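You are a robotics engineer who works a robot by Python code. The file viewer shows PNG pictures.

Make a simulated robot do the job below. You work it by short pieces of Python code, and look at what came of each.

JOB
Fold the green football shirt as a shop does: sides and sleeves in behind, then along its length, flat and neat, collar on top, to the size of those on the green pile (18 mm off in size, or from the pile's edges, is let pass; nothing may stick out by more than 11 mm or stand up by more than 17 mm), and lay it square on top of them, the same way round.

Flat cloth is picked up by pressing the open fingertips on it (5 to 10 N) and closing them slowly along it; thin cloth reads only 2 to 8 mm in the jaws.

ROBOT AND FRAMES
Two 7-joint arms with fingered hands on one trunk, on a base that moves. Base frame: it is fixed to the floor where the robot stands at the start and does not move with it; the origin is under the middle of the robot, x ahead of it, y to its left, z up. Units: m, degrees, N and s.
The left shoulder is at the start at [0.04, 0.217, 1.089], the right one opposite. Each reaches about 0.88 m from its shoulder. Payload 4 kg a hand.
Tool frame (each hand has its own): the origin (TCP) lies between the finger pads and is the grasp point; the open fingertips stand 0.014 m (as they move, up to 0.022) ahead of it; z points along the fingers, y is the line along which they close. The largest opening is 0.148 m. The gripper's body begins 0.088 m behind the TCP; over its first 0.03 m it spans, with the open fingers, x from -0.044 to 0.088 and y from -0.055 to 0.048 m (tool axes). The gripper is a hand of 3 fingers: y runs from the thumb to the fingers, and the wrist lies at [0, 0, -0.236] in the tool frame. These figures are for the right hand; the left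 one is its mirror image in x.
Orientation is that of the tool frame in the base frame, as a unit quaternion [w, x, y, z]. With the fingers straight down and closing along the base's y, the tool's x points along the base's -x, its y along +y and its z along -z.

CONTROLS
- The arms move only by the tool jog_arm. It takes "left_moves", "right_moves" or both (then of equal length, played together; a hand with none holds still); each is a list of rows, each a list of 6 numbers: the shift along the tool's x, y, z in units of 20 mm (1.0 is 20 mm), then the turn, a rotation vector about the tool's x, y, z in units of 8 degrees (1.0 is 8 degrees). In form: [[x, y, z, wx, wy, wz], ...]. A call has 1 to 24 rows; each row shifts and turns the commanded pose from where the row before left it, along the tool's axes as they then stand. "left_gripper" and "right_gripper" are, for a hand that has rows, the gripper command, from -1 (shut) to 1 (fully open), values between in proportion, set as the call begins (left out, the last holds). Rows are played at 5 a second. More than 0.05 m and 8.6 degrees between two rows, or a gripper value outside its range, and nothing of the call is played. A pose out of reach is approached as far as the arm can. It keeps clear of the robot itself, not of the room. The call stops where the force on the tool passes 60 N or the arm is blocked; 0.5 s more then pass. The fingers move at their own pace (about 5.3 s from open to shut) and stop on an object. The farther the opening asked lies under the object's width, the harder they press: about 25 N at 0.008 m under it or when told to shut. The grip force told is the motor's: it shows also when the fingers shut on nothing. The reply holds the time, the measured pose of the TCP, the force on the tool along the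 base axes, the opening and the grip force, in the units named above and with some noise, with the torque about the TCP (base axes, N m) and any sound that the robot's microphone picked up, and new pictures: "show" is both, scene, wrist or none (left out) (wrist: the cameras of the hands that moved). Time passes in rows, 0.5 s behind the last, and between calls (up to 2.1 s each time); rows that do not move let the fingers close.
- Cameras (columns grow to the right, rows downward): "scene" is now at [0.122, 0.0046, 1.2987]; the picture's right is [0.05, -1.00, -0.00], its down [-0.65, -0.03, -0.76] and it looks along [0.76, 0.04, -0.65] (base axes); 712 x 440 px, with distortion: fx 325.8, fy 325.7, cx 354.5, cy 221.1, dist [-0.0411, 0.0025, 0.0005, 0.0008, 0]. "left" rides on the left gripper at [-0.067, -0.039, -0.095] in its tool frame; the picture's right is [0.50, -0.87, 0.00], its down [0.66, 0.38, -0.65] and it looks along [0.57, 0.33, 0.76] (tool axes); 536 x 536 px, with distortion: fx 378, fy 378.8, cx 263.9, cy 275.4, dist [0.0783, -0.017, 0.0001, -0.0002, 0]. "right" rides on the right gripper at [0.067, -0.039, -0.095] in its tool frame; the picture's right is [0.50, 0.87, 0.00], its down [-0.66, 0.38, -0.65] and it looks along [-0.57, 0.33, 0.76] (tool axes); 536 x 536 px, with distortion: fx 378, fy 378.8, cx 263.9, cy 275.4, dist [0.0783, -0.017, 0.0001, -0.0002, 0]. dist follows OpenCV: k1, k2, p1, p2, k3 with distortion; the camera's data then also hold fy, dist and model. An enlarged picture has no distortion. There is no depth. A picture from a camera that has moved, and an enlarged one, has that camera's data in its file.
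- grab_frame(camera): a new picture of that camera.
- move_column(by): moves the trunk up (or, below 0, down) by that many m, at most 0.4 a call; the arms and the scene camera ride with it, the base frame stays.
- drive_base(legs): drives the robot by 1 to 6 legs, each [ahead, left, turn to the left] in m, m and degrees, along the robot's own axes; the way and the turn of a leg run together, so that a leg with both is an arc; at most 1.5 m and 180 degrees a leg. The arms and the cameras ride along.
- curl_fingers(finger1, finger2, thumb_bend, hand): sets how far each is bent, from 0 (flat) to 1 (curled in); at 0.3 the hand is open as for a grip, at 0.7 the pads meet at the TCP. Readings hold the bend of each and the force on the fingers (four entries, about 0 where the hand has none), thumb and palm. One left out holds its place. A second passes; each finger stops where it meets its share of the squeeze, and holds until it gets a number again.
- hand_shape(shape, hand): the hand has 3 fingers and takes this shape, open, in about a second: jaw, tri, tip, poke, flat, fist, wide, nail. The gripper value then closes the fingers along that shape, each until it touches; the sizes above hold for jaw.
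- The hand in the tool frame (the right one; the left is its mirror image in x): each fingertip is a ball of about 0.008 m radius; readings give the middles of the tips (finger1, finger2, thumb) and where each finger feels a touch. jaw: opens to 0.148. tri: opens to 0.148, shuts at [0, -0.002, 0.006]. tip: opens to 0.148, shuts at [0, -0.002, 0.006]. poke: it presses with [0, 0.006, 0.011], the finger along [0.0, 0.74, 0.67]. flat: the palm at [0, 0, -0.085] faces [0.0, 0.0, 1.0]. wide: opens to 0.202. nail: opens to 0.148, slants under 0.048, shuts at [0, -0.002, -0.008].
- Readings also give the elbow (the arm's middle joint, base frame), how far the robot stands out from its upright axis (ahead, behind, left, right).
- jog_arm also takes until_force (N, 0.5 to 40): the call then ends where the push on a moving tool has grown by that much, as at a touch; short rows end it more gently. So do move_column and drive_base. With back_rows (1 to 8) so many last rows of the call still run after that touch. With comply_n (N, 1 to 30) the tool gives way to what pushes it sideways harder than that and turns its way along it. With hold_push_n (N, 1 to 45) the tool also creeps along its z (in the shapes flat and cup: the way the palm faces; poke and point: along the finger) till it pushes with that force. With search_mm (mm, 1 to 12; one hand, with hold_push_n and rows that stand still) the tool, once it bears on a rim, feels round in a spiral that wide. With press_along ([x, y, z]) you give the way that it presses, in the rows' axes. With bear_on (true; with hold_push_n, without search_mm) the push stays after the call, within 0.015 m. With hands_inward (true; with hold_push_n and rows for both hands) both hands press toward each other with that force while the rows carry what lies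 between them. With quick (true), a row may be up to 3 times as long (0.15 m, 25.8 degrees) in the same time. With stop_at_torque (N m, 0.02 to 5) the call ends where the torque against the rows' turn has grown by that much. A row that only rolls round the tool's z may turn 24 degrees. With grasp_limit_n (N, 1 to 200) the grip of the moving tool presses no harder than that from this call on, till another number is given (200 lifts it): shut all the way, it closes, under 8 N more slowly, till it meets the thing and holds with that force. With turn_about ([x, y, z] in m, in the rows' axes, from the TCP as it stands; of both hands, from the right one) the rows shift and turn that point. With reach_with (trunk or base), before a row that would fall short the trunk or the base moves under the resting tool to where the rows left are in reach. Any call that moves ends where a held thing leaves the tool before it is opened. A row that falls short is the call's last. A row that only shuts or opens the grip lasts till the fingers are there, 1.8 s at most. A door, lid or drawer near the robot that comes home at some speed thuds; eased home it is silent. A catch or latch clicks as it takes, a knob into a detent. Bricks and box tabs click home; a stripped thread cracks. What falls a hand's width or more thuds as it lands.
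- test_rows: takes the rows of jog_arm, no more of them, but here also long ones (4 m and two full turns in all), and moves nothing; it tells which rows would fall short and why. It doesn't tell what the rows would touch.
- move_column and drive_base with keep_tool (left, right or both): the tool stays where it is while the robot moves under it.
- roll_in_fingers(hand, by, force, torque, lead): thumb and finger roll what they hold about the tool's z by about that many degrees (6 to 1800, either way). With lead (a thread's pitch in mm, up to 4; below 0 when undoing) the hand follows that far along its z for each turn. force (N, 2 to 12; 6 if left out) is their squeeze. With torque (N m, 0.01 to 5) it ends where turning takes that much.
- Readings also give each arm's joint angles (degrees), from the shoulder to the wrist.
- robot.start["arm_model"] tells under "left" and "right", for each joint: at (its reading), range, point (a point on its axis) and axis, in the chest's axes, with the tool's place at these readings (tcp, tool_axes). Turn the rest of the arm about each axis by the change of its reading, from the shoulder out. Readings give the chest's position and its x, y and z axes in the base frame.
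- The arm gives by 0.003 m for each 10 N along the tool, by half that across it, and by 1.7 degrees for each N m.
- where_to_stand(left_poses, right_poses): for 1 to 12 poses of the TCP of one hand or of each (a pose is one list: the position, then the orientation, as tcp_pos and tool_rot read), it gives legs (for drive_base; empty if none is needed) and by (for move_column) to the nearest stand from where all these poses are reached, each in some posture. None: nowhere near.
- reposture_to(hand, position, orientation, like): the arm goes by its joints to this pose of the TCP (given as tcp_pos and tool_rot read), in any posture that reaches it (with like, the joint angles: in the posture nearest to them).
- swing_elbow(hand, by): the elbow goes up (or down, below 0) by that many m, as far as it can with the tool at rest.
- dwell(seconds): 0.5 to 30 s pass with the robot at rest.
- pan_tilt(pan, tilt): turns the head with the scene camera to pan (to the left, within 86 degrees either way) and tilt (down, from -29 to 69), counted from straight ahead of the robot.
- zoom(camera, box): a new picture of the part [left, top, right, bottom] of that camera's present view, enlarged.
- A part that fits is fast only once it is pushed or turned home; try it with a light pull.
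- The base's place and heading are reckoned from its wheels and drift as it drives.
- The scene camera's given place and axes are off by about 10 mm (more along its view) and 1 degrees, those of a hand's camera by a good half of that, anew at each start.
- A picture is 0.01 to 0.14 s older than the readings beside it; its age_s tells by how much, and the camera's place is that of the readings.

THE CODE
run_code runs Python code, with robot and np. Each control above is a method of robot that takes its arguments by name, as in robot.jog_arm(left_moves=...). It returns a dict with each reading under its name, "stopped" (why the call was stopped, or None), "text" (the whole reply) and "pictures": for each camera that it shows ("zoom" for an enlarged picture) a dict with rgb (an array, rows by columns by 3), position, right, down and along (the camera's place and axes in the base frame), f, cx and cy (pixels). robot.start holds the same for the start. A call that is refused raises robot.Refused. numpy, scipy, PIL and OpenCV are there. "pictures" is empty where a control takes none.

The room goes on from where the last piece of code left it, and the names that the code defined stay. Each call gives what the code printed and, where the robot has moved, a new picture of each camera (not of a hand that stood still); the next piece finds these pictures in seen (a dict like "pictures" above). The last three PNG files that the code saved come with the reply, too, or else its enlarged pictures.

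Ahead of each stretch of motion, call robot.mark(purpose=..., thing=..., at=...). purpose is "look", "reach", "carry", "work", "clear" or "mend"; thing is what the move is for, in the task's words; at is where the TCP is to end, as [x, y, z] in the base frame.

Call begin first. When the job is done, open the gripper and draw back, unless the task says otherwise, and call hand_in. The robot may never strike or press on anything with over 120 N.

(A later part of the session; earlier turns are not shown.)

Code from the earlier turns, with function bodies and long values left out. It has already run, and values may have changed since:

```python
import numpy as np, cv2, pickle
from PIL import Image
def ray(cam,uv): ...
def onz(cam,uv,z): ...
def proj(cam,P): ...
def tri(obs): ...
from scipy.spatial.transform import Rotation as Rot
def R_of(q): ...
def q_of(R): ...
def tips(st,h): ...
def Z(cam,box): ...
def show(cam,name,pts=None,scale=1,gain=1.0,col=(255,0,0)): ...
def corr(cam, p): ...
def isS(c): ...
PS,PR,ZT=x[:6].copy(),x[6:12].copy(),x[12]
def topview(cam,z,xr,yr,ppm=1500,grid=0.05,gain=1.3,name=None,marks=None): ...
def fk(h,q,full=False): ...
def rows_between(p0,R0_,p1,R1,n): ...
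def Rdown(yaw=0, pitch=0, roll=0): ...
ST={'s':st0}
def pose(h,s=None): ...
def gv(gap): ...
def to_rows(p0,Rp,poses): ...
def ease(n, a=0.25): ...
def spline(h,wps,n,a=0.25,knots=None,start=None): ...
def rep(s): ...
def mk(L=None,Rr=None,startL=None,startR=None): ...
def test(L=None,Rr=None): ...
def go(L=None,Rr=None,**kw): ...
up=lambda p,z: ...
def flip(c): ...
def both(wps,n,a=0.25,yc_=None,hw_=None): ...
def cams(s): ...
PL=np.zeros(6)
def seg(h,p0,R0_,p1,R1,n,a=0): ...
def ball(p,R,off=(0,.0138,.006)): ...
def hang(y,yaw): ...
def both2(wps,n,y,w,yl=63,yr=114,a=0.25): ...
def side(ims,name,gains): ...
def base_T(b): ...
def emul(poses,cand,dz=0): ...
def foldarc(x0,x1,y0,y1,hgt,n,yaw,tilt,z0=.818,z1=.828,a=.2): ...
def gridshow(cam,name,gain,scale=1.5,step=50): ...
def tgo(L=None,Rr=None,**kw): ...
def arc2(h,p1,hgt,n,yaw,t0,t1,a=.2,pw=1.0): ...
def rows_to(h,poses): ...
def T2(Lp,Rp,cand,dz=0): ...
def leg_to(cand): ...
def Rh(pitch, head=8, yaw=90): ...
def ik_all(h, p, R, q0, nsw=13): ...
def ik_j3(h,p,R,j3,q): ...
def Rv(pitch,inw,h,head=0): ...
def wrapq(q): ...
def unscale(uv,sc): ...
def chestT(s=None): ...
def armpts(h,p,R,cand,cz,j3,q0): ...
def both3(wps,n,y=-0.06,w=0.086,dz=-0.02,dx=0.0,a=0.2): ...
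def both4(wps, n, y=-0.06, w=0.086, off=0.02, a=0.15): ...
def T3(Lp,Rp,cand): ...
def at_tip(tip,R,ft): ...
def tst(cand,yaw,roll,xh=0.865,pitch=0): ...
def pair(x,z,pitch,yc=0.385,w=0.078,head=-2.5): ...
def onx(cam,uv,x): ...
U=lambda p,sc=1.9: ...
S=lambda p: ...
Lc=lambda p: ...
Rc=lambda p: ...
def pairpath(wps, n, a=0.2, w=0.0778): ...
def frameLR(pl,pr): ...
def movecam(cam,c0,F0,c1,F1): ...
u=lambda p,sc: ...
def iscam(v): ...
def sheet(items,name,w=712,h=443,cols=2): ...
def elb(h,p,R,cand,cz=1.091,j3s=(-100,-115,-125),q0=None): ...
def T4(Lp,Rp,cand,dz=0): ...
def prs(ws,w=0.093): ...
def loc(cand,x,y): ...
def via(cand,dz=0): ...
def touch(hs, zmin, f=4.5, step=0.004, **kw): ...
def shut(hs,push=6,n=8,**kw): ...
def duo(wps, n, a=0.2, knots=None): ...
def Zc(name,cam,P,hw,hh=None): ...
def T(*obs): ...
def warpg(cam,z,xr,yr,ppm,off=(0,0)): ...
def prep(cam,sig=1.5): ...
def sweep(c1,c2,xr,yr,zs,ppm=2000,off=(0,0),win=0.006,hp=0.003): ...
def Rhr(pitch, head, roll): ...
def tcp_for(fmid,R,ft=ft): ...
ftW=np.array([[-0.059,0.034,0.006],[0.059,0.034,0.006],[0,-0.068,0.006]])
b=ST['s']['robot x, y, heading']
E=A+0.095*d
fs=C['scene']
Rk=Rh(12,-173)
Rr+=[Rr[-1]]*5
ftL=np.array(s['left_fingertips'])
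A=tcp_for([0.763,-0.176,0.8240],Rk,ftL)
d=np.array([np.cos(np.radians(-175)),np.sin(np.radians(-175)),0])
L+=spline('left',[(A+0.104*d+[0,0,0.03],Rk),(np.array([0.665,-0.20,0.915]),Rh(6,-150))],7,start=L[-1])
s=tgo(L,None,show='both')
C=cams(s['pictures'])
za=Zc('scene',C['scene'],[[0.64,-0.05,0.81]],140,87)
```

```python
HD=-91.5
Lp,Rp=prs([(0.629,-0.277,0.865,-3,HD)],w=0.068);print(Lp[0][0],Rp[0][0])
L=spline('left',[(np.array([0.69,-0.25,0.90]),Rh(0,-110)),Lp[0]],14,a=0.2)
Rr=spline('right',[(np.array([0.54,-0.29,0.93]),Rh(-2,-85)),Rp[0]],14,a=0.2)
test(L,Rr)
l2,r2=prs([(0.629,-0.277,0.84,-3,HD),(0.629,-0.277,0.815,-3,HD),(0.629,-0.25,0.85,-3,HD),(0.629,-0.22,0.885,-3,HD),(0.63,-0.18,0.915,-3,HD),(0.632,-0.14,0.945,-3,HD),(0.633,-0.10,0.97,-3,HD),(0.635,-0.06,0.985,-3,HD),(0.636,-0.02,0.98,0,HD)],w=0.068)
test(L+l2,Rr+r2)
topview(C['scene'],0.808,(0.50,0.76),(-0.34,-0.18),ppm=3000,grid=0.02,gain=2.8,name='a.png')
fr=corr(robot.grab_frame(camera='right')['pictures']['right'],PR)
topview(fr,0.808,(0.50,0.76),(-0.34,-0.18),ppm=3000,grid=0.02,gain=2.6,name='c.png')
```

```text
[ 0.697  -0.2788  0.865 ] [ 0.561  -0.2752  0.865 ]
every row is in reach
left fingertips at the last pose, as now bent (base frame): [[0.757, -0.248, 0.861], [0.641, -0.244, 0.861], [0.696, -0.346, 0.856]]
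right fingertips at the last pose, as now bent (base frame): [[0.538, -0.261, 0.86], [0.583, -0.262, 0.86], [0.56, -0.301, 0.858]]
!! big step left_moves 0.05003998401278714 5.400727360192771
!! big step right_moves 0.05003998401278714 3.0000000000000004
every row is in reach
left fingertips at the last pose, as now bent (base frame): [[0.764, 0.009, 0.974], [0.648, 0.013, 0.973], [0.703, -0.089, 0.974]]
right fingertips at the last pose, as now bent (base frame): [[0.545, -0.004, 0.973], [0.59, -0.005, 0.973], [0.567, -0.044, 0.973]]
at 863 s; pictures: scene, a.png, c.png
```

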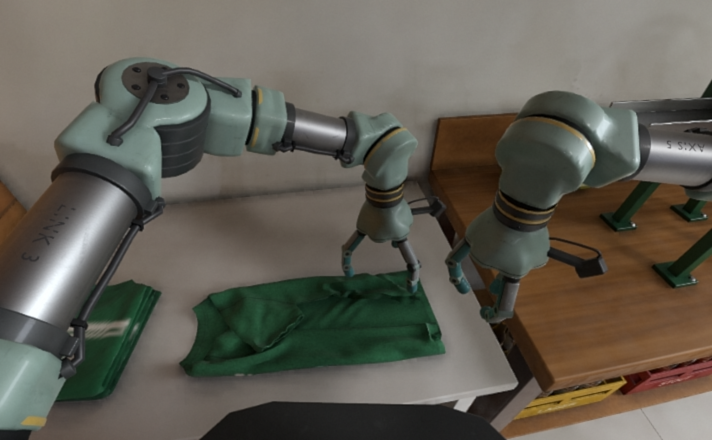

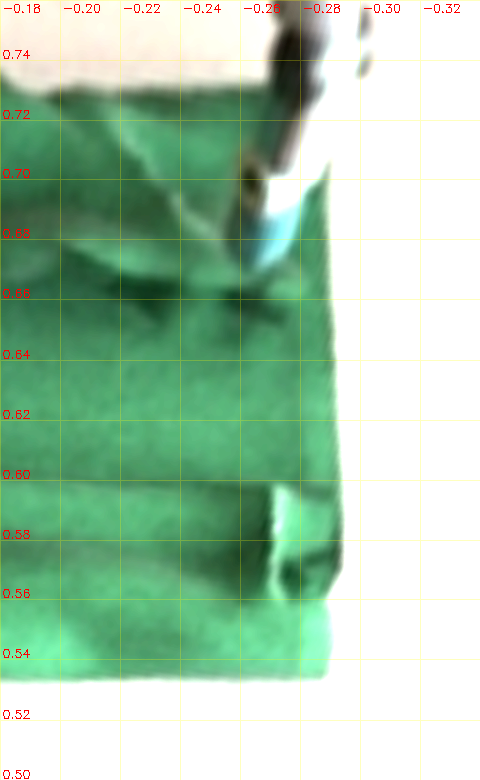

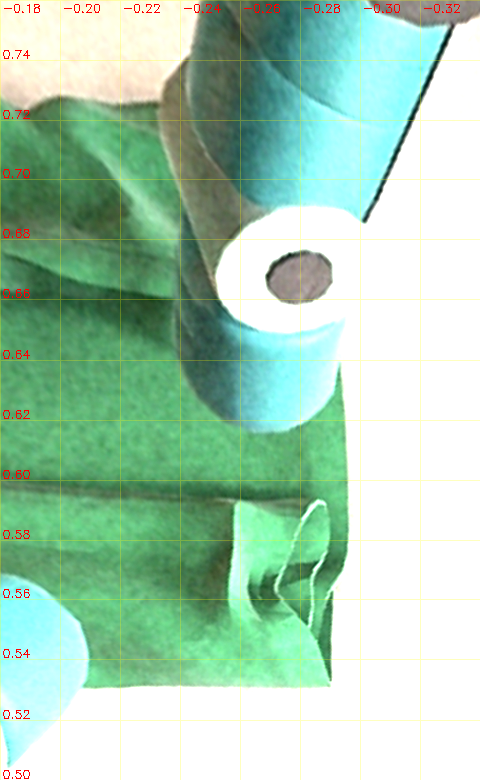

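```python
RH=Rh(-5,-90)
PLt=np.array([0.696,-0.268,0.858]);PRt=np.array([0.562,-0.273,0.858])
L=spline('left',[(np.array([0.69,-0.245,0.90]),Rh(0,-110)),(PLt,RH)],15,a=0.2)
Rr=spline('right',[(np.array([0.535,-0.29,0.94]),Rh(-2,-82)),(PRt,RH)],15,a=0.2)
robot.mark(purpose='reach',thing='hem corners of the shirt',at=[0.696,-0.268,0.815])
s=tgo(L,Rr,left_gripper=gv(0.042),right_gripper=gv(0.042),show='both')
C=cams(s['pictures'])
tl=tips(s,'left');tr=tips(s,'right');print(tl.round(3),tr.round(3))
a_=topview(C['left'],0.808,(0.62,0.78),(-0.34,-0.18),ppm=3500,grid=0.02,gain=5,marks=list(tl))
b_=topview(C['right'],0.808,(0.49,0.65),(-0.34,-0.18),ppm=3500,grid=0.02,gain=2.6,marks=list(tr))
h=min(a_.shape[0],b_.shape[0]);Image.fromarray(np.hstack([a_[:h],b_[:h]])).save('a.png')
show(C['left'],'b.png',scale=1.6,gain=5,pts=[up(t,0.81) for t in tl]);show(C['right'],'c.png',scale=1.6,gain=2.6,pts=[up(t,0.81) for t in tr])
```

```text
t 866.8 stopped None base [0.1758, -0.0689, -9.0] chest z 1.1728
left [0.6967, -0.2684, 0.8584] z [ 0.    0.09 -1.  ] y [0.   1.   0.09] F [0.5, -0.8, 1.1] gap 0.0424 gf 0.0 ff [0.1, 0.0, 0.1, 0.0, 0.0, 0.1] q [93.4, -17.8, -120.4, 46.5, -93.0, 88.8, -47.4] elb [0.567, -0.05, 1.179]
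right [0.5618, -0.273, 0.8579] z [-0.    0.08 -1.  ] y [-0.    1.    0.08] F [0.2, 0.8, 1.3] gap 0.0416 gf 0.0 ff [0.0, 0.0, 0.0, 0.1, 0.0, 0.0] q [78.4, 39.8, -90.4, 120.1, -131.2, 100.1, 130.3] elb [0.441, -0.544, 1.113]
[[ 0.722 -0.254  0.854]
 [ 0.672 -0.255  0.854]
 [ 0.696 -0.296  0.849]] [[ 0.537 -0.258  0.853]
 [ 0.587 -0.257  0.853]
 [ 0.563 -0.301  0.849]]
at 867 s; pictures: scene, right, left, a.png, b.png, c.png
```

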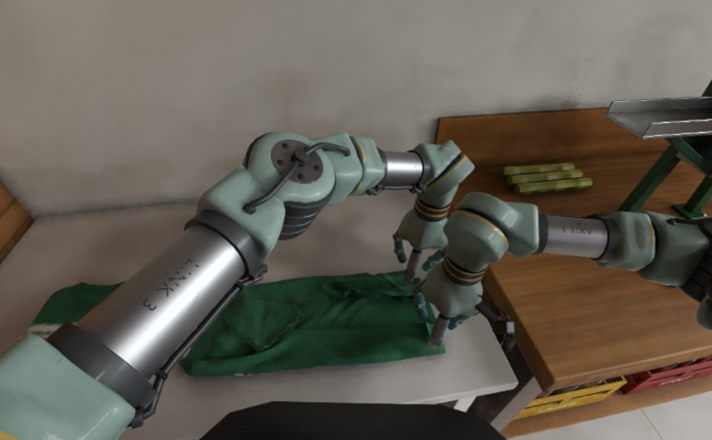

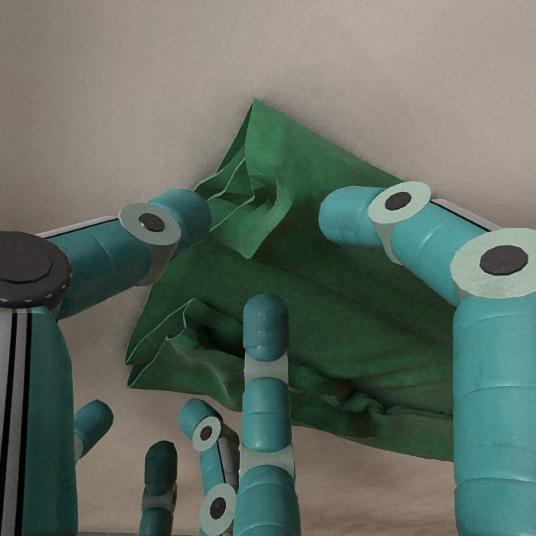

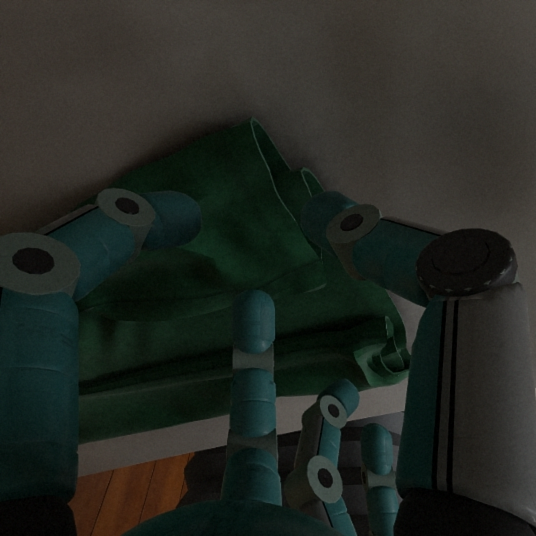

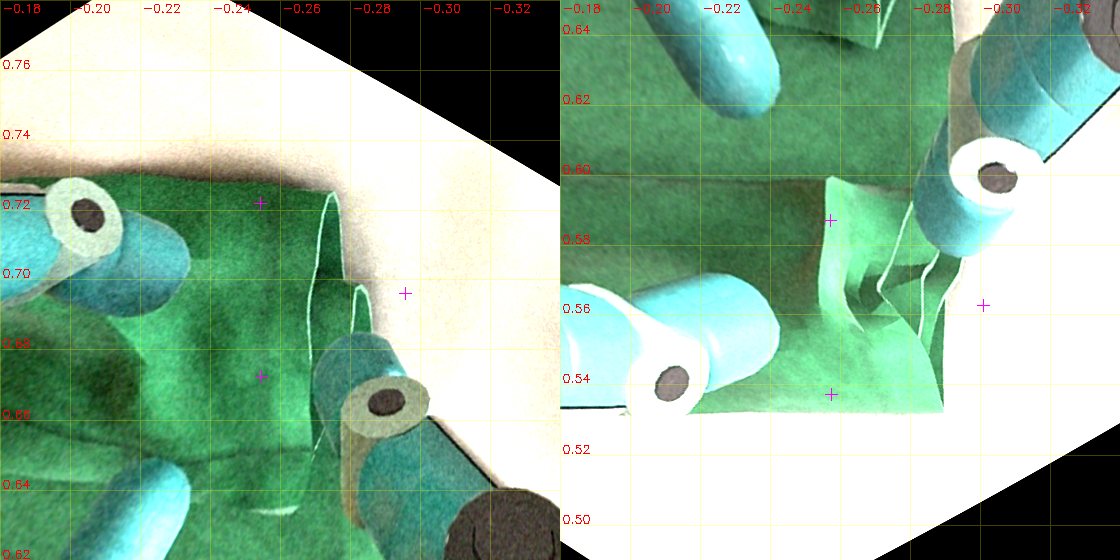

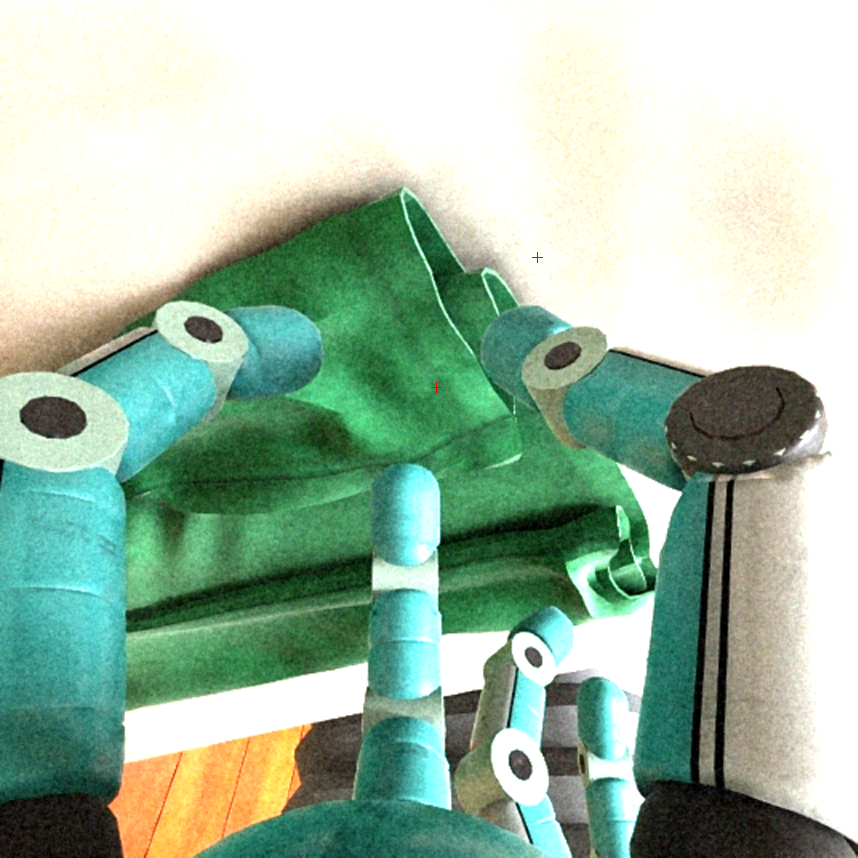

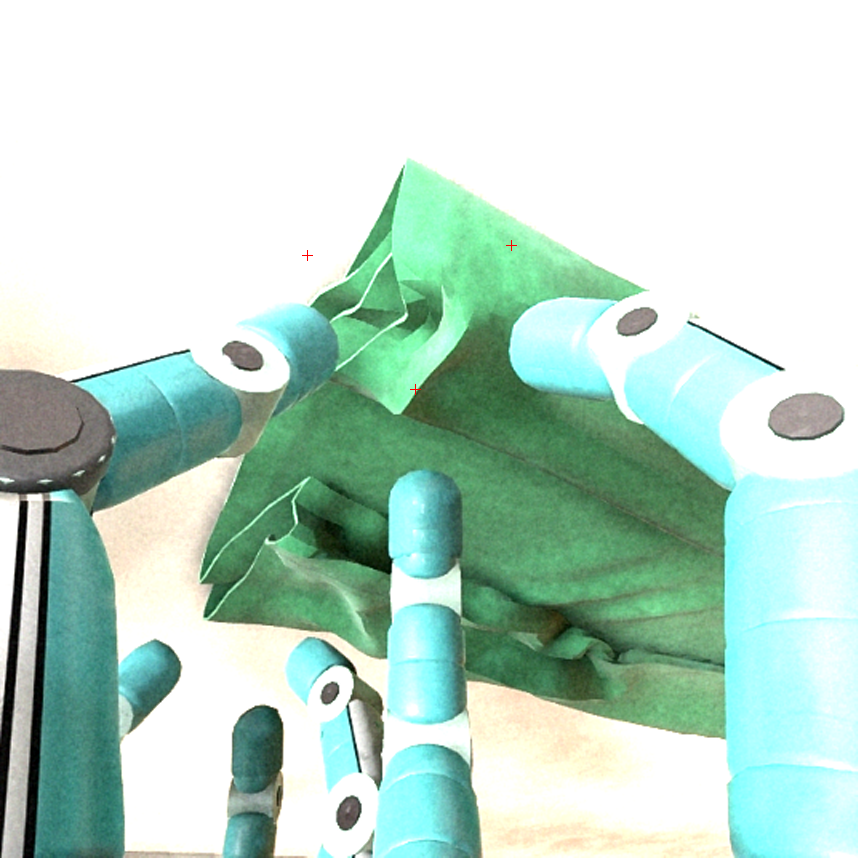

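```python
Ry=lambda a:Rot.from_euler('y',a,degrees=True).as_matrix()
RHL=Ry(2.5)@Rh(-5,-90);RHR=Ry(-2.5)@Rh(-5,-90)
print(RHL[:,2],RHR[:,2])
PLt=np.array([0.692,-0.2645,0.828]);PRt=np.array([0.562,-0.271,0.828])
s=tgo(spline('left',[(PLt,RHL)],4),spline('right',[(PRt,RHR)],4))
s=touch(['left','right'],0.812)
print(tips(s,'left').round(4),tips(s,'right').round(4))
```

```text
[-0.0435  0.0872 -0.9952] [ 0.0435  0.0872 -0.9952]
t 868.0 stopped None base [0.1758, -0.0689, -9.0] chest z 1.1728
left [0.6926, -0.265, 0.8277] z [-0.04  0.09 -1.  ] y [0.   1.   0.09] F [0.6, -1.1, 1.1] gap 0.0424 gf 0.0 ff [0.0, 0.0, 0.0, 0.0, 0.1, 0.0] q [89.4, -18.4, -121.1, 43.0, -92.8, 88.2, -49.8] elb [0.565, -0.052, 1.154]
right [0.5626, -0.2709, 0.828] z [ 0.05  0.09 -1.  ] y [-0.    1.    0.09] F [0.4, 0.2, 0.6] gap 0.0416 gf 0.1 ff [0.1, 0.0, 0.1, 0.1, 0.0, 0.0] q [74.4, 40.0, -91.5, 120.6, -136.9, 96.8, 133.2] elb [0.436, -0.544, 1.092]
t 869.5 stopped stopped in row 4 (right hand): the force on the tool changed by as much as was asked; the commanded pose now lies on the row's line, as far along as the tool got base [0.1758, -0.0689, -9.0] chest z 1.1728
left [0.6929, -0.265, 0.8173] z [-0.04  0.09 -1.  ] y [0.   1.   0.09] F [0.8, -0.8, 1.7] gap 0.0418 gf 0.1 ff [0.0, 0.0, 0.0, 0.1, 0.0, 0.1] q [88.0, -18.8, -121.5, 41.6, -93.0, 87.6, -50.1] elb [0.563, -0.055, 1.146]
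right [0.5628, -0.271, 0.8183] z [ 0.04  0.09 -1.  ] y [0.   1.   0.09] F [0.1, 0.5, 2.7] gap 0.0405 gf 0.1 ff [0.0, 0.1, 0.0, 0.0, 0.9, 0.1] q [73.2, 39.8, -91.8, 119.9, -137.7, 96.1, 133.1] elb [0.435, -0.543, 1.086]
[[ 0.7178 -0.251   0.8117]
 [ 0.6678 -0.2504  0.8132]
 [ 0.692  -0.2925  0.8083]] [[ 0.5386 -0.2555  0.8119]
 [ 0.5883 -0.2555  0.8151]
 [ 0.5634 -0.299   0.8091]]
at 870 s; pictures: scene, right, left
```

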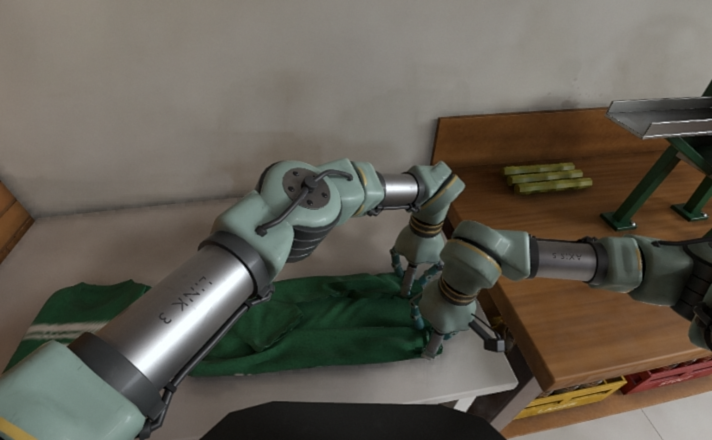

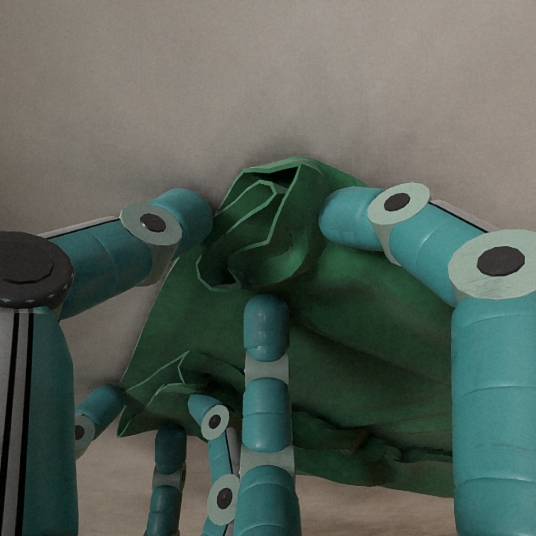

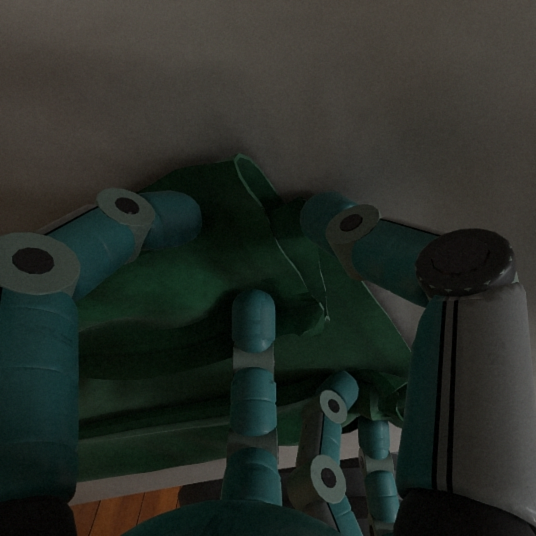

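```python
s=shut(['left','right'],push=6,n=9)
robot.mark(purpose='work',thing='shirt: fold the hem up to the shoulders',at=[0.70,0.15,0.84])
pl,_=pose('left');pr,_=pose('right')
L=spline('left',[(np.array([0.693,-0.258,0.852]),RHL)],5);Rr=spline('right',[(np.array([0.562,-0.264,0.852]),RHR)],5)
s=tgo(L,Rr,show='both');C=cams(s['pictures'])
show(C['left'],'b.png',scale=1.6,gain=5);show(C['right'],'c.png',scale=1.6,gain=2.6)
za=Zc('scene',C['scene'],[[0.64,-0.2,0.81]],90,56);show(za,'a.png',scale=1.5,gain=2.8)
```

```text
t 873.6 stopped None base [0.1758, -0.0689, -9.0] chest z 1.1729
left [0.6919, -0.2647, 0.8162] z [-0.04  0.09 -1.  ] y [0.01 1.   0.09] F [-0.3, -1.2, 6.4] gap 0.0027 gf 24.8 ff [0.1, 0.0, 0.0, 0.0, 0.1, 0.0] q [87.7, -19.0, -121.6, 41.0, -93.0, 87.8, -50.6] elb [0.562, -0.056, 1.144]
right [0.563, -0.2706, 0.8174] z [ 0.05  0.09 -0.99] y [-0.    1.    0.09] F [0.8, -0.2, 5.5] gap 0.0024 gf 24.9 ff [0.1, 0.0, 0.0, 0.0, 0.2, 0.0] q [73.0, 39.8, -91.7, 119.6, -137.9, 95.8, 133.0] elb [0.434, -0.542, 1.085]
t 875.1 stopped None base [0.1758, -0.0689, -9.0] chest z 1.1728
left [0.6932, -0.2578, 0.85] z [-0.05  0.09 -0.99] y [0.01 1.   0.09] F [0.3, -0.8, 0.4] gap 0.0024 gf 25.0 ff [0.0, 0.0, 0.0, 0.0, 0.1, 0.0] q [92.3, -16.5, -120.3, 46.4, -92.0, 89.8, -49.8] elb [0.571, -0.043, 1.173]
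right [0.5611, -0.2647, 0.8495] z [ 0.05  0.09 -1.  ] y [-0.    1.    0.09] F [0.8, -0.3, 0.6] gap 0.0024 gf 25.0 ff [0.0, 0.1, 0.0, 0.1, 0.0, 0.1] q [76.4, 39.4, -90.1, 122.2, -135.6, 99.6, 133.6] elb [0.441, -0.541, 1.103]
at 875 s; pictures: scene, right, left, b.png, c.png, a.png
```

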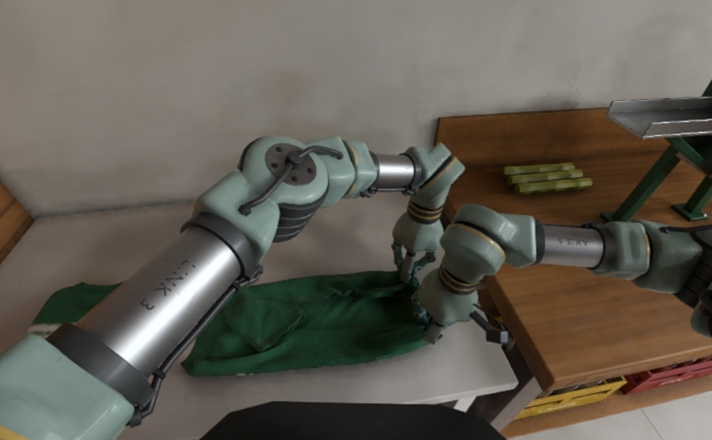

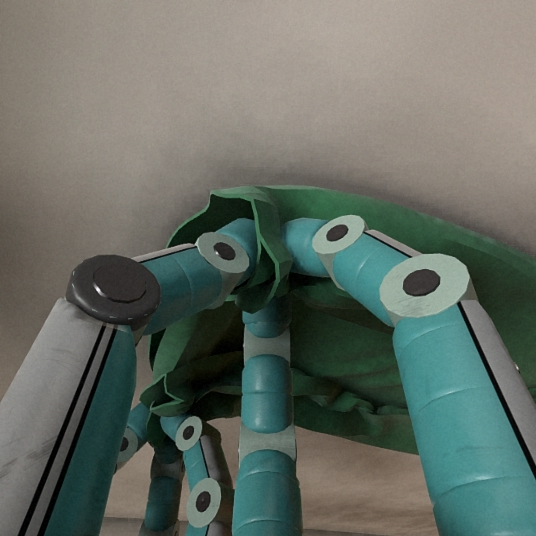

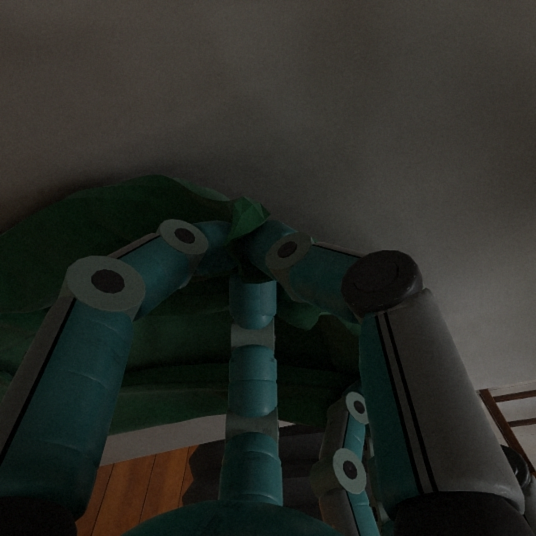

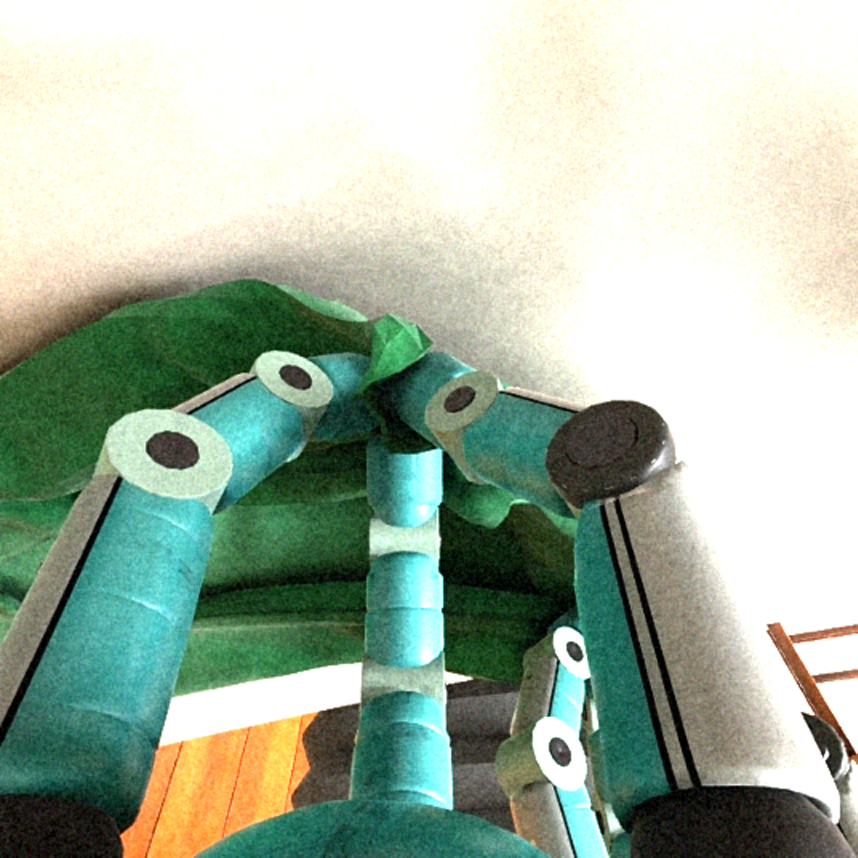

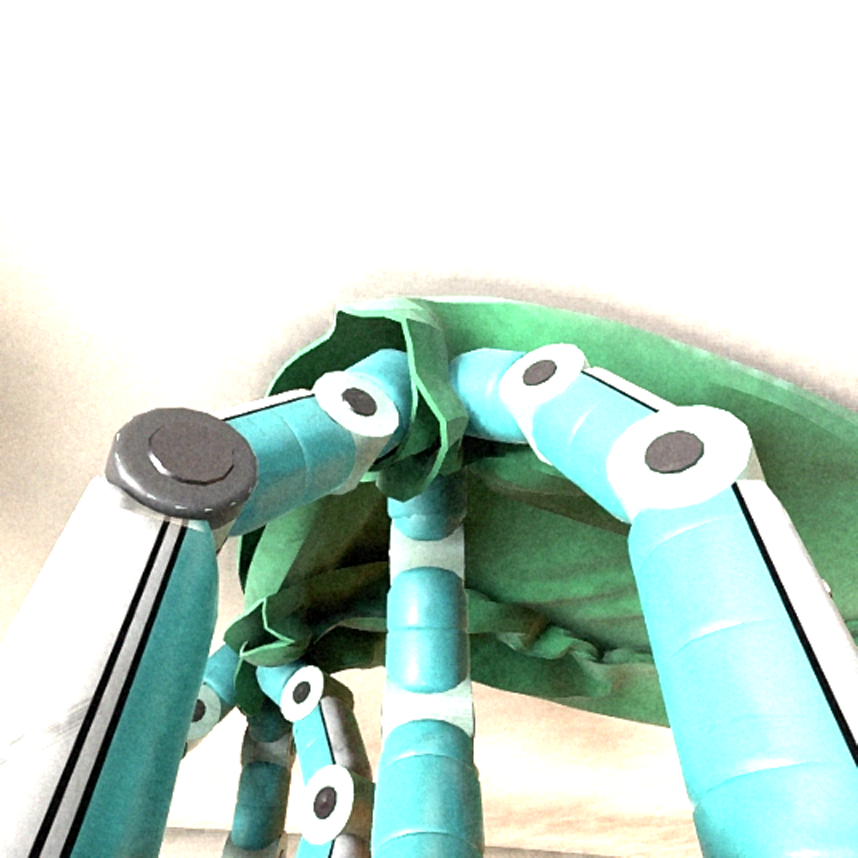

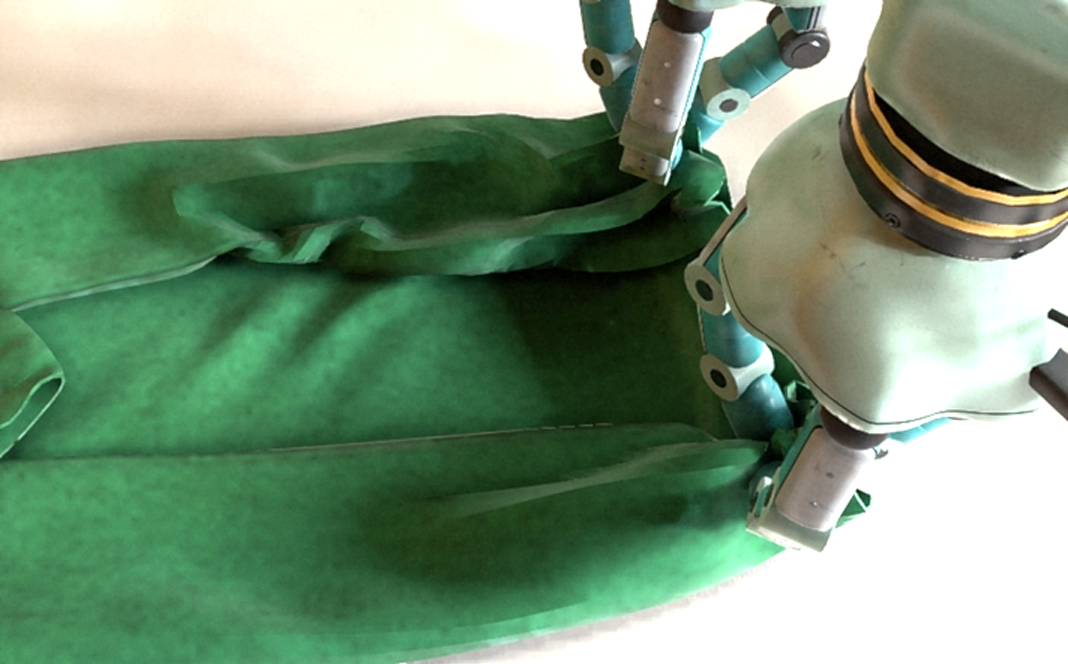

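```python
zc_=corr(Z('right',[130,160,350,470]),PR);show(zc_,'c.png',scale=1.8,gain=3.0)
zb=corr(Z('left',[130,140,400,410]),PL);show(zb,'b.png',scale=1.6,gain=6)
za=Zc('scene',C['scene'],[[0.62,-0.26,0.82]],56,35);show(za,'a.png',scale=1.5,gain=3.2)
```

```text
at 875 s; pictures: c.png, b.png, a.png
```

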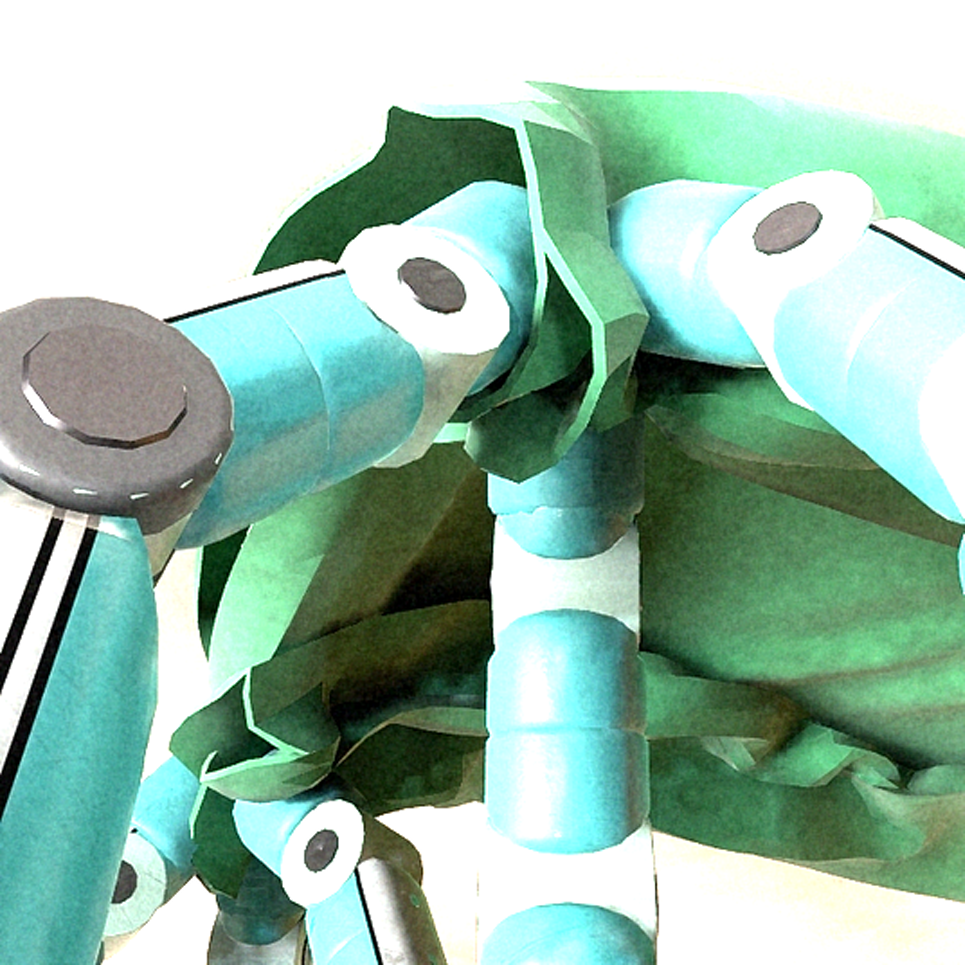

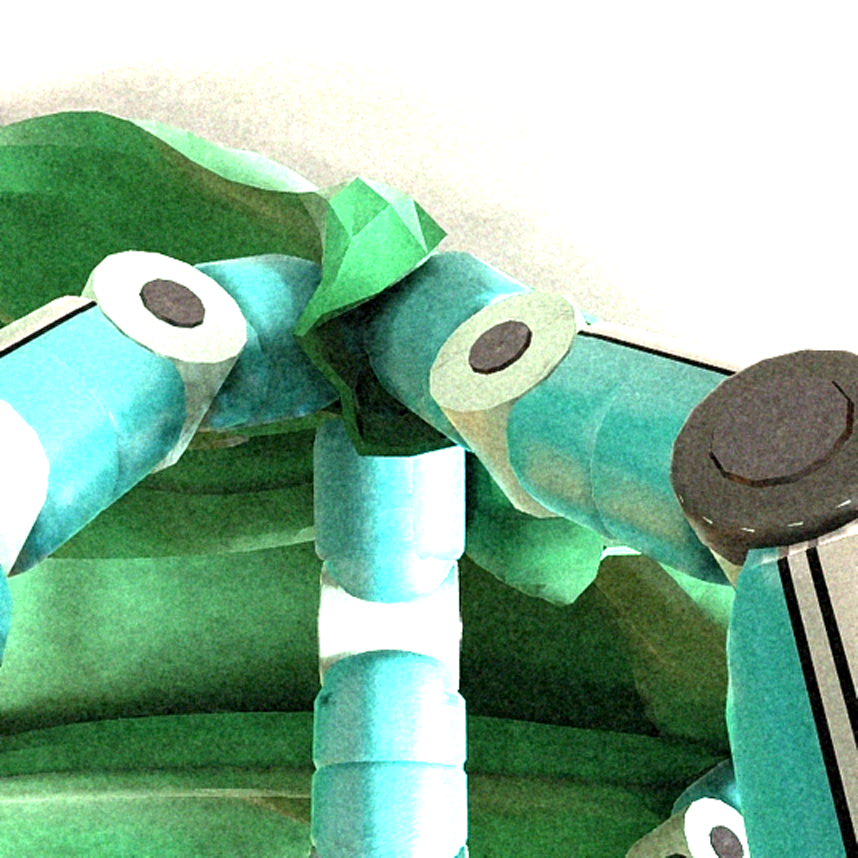

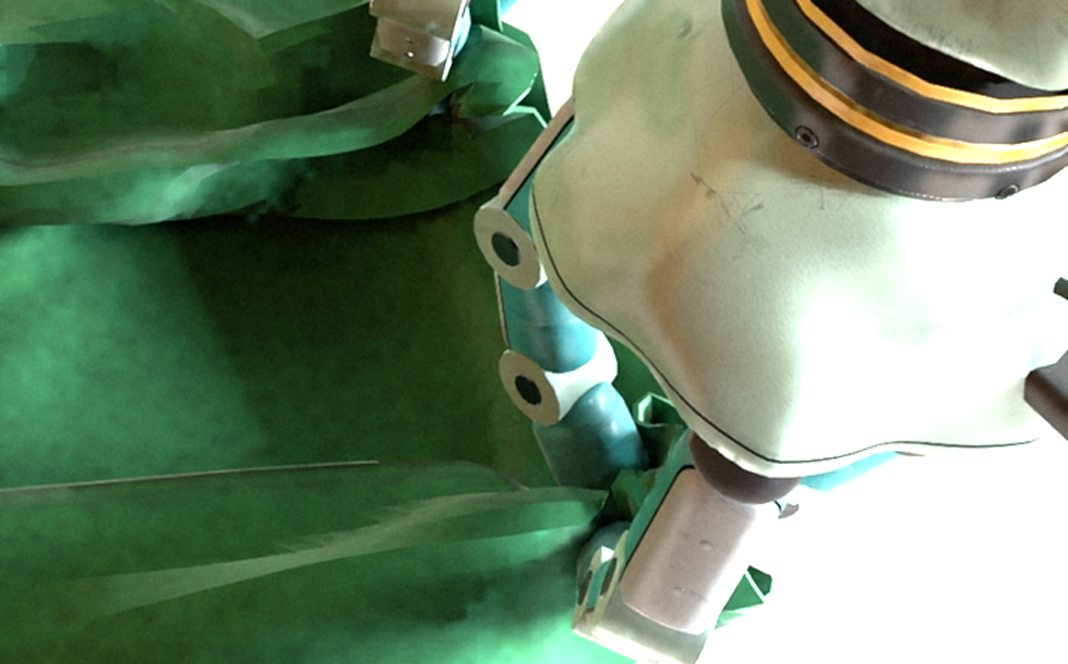

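```python
def hands(xc,y,z,pitch,w,dy=0.003,ro=2.5,head=-90):
    R=Rh(pitch,head)
    return (np.array([xc+w,y+dy,z]),Ry(ro)@R),(np.array([xc-w,y-dy,z]),Ry(-ro)@R)
W=[hands(0.630,-0.215,0.90,-5,0.070),hands(0.634,-0.14,0.955,-3,0.072),hands(0.638,-0.045,0.982,0,0.073)]
kn=np.array([0,0.28,0.64,1.0])
L=spline('left',[w[0] for w in W],16,a=0.25,knots=kn);Rr=spline('right',[w[1] for w in W],16,a=0.25,knots=kn)
s=tgo(L,Rr,show='both');C=cams(s['pictures'])
show(C['left'],'b.png',scale=1.6,gain=5);show(C['right'],'c.png',scale=1.6,gain=2.6)
za=Zc('scene',C['scene'],[[0.64,-0.0,0.85]],130,81);show(za,'a.png',scale=1.5,gain=2.8)
```

```text
t 878.8 stopped None base [0.1758, -0.0689, -9.0] chest z 1.1728
left [0.7092, -0.0397, 0.9818] z [-0.04 -0.   -1.  ] y [-0.  1.  0.] F [-1.4, -1.4, 0.6] gap 0.0024 gf 25.2 ff [0.0, 0.1, 0.0, 0.0, 0.1, 0.0] q [112.5, 22.7, -117.3, 91.4, -92.0, 87.1, -46.5] elb [0.593, 0.202, 1.294]
right [0.5656, -0.0456, 0.9817] z [ 0.03  0.   -1.  ] y [-0.  1.  0.] F [2.6, 0.0, 0.6] gap 0.0024 gf 24.7 ff [0.0, 0.0, 0.0, 0.0, 0.0, 0.0] q [92.5, 1.2, -84.0, 105.6, -127.5, 117.0, 146.1] elb [0.549, -0.325, 1.193]
at 879 s; pictures: scene, right, left, b.png, c.png, a.png
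```

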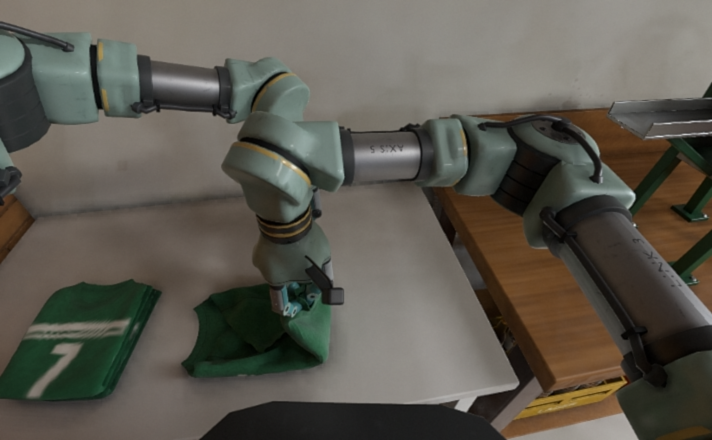

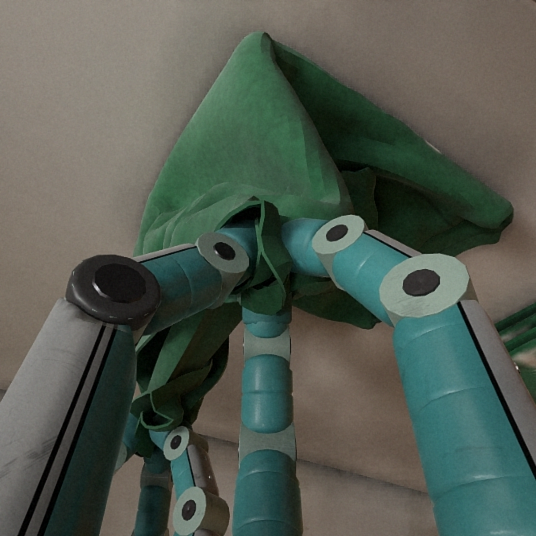

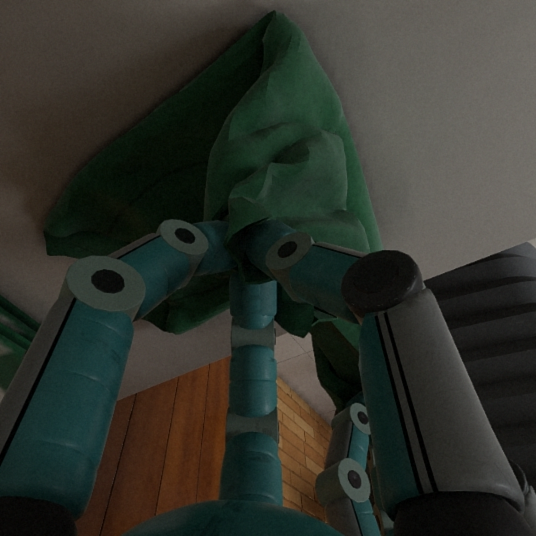

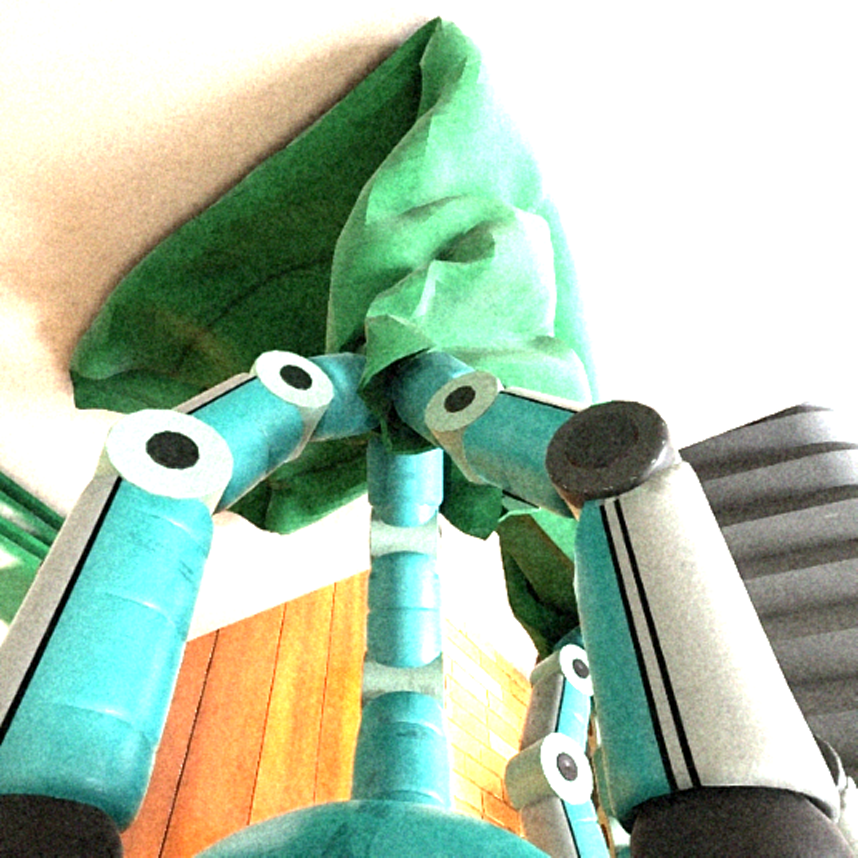

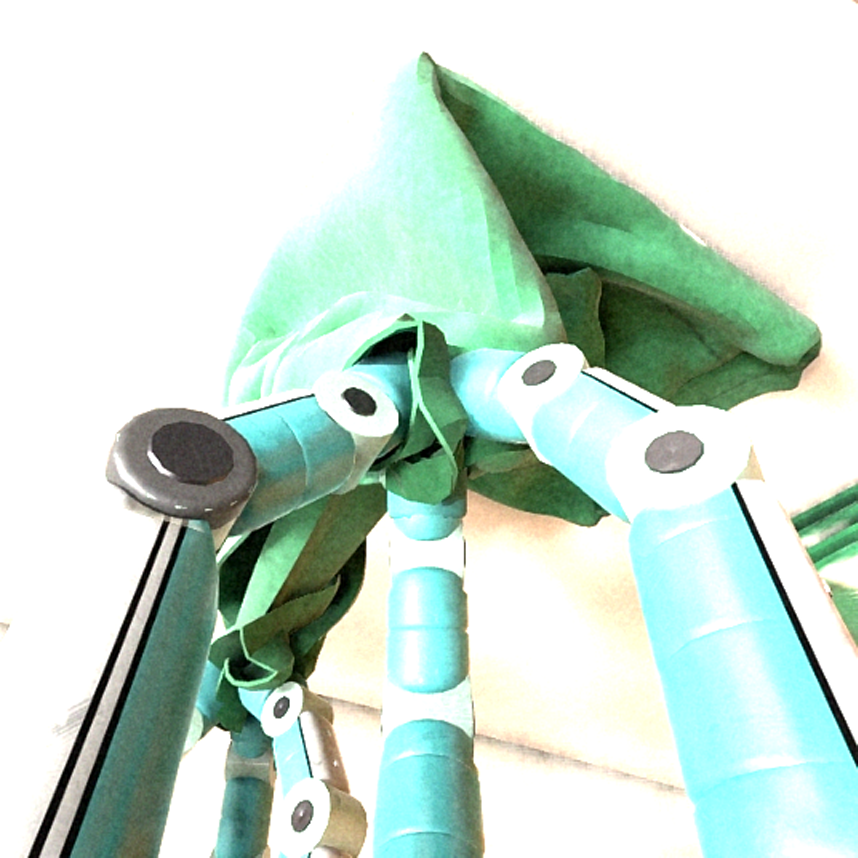

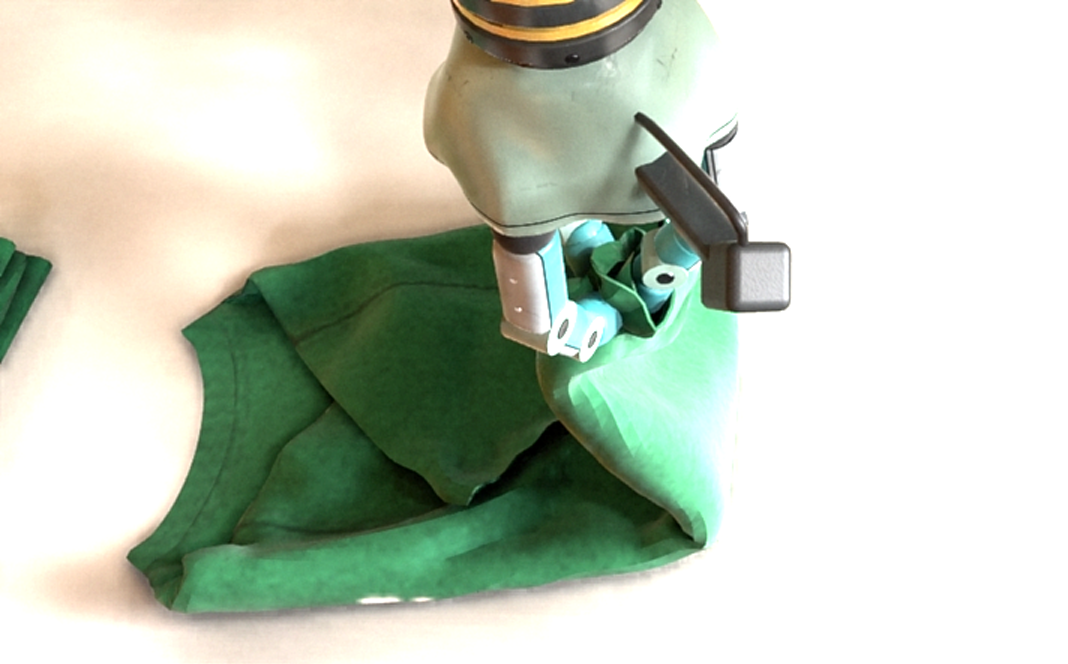

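```python
Ws=[hands(0.638,-0.045,0.982,0,0.073),hands(0.64,0.05,0.93,10,0.073),hands(0.641,0.145,0.845,25,0.073),hands(0.638,0.168,0.82,14,0.068),hands(0.638,0.14,0.92,5,0.068),hands(0.638,0.06,1.05,0,0.068)]
for cand in [(0.176,0.0,0),(0.176,0.04,0),(0.176,0.08,0),(0.176,0.03,5),(0.176,0.06,5),(0.176,0.06,-4),(0.176,0.10,-4)]:
    print(cand,T4([w[0] for w in Ws],[w[1] for w in Ws],cand))
```

```text
(0.176, 0.0, 0) right hand would fall short: row 3 (row 3: joint 2 at its end (1 is at the shoulder); short by 0.007 m and 1.0 degrees) | 
(0.176, 0.04, 0) every row is in reach | 
(0.176, 0.08, 0) every row is in reach | 
(0.176, 0.03, 5) every row is in reach | 
(0.176, 0.06, 5) every row is in reach | 
(0.176, 0.06, -4) every row is in reach | 
(0.176, 0.1, -4) every row is in reach |
at 879 s; pictures: scene
```

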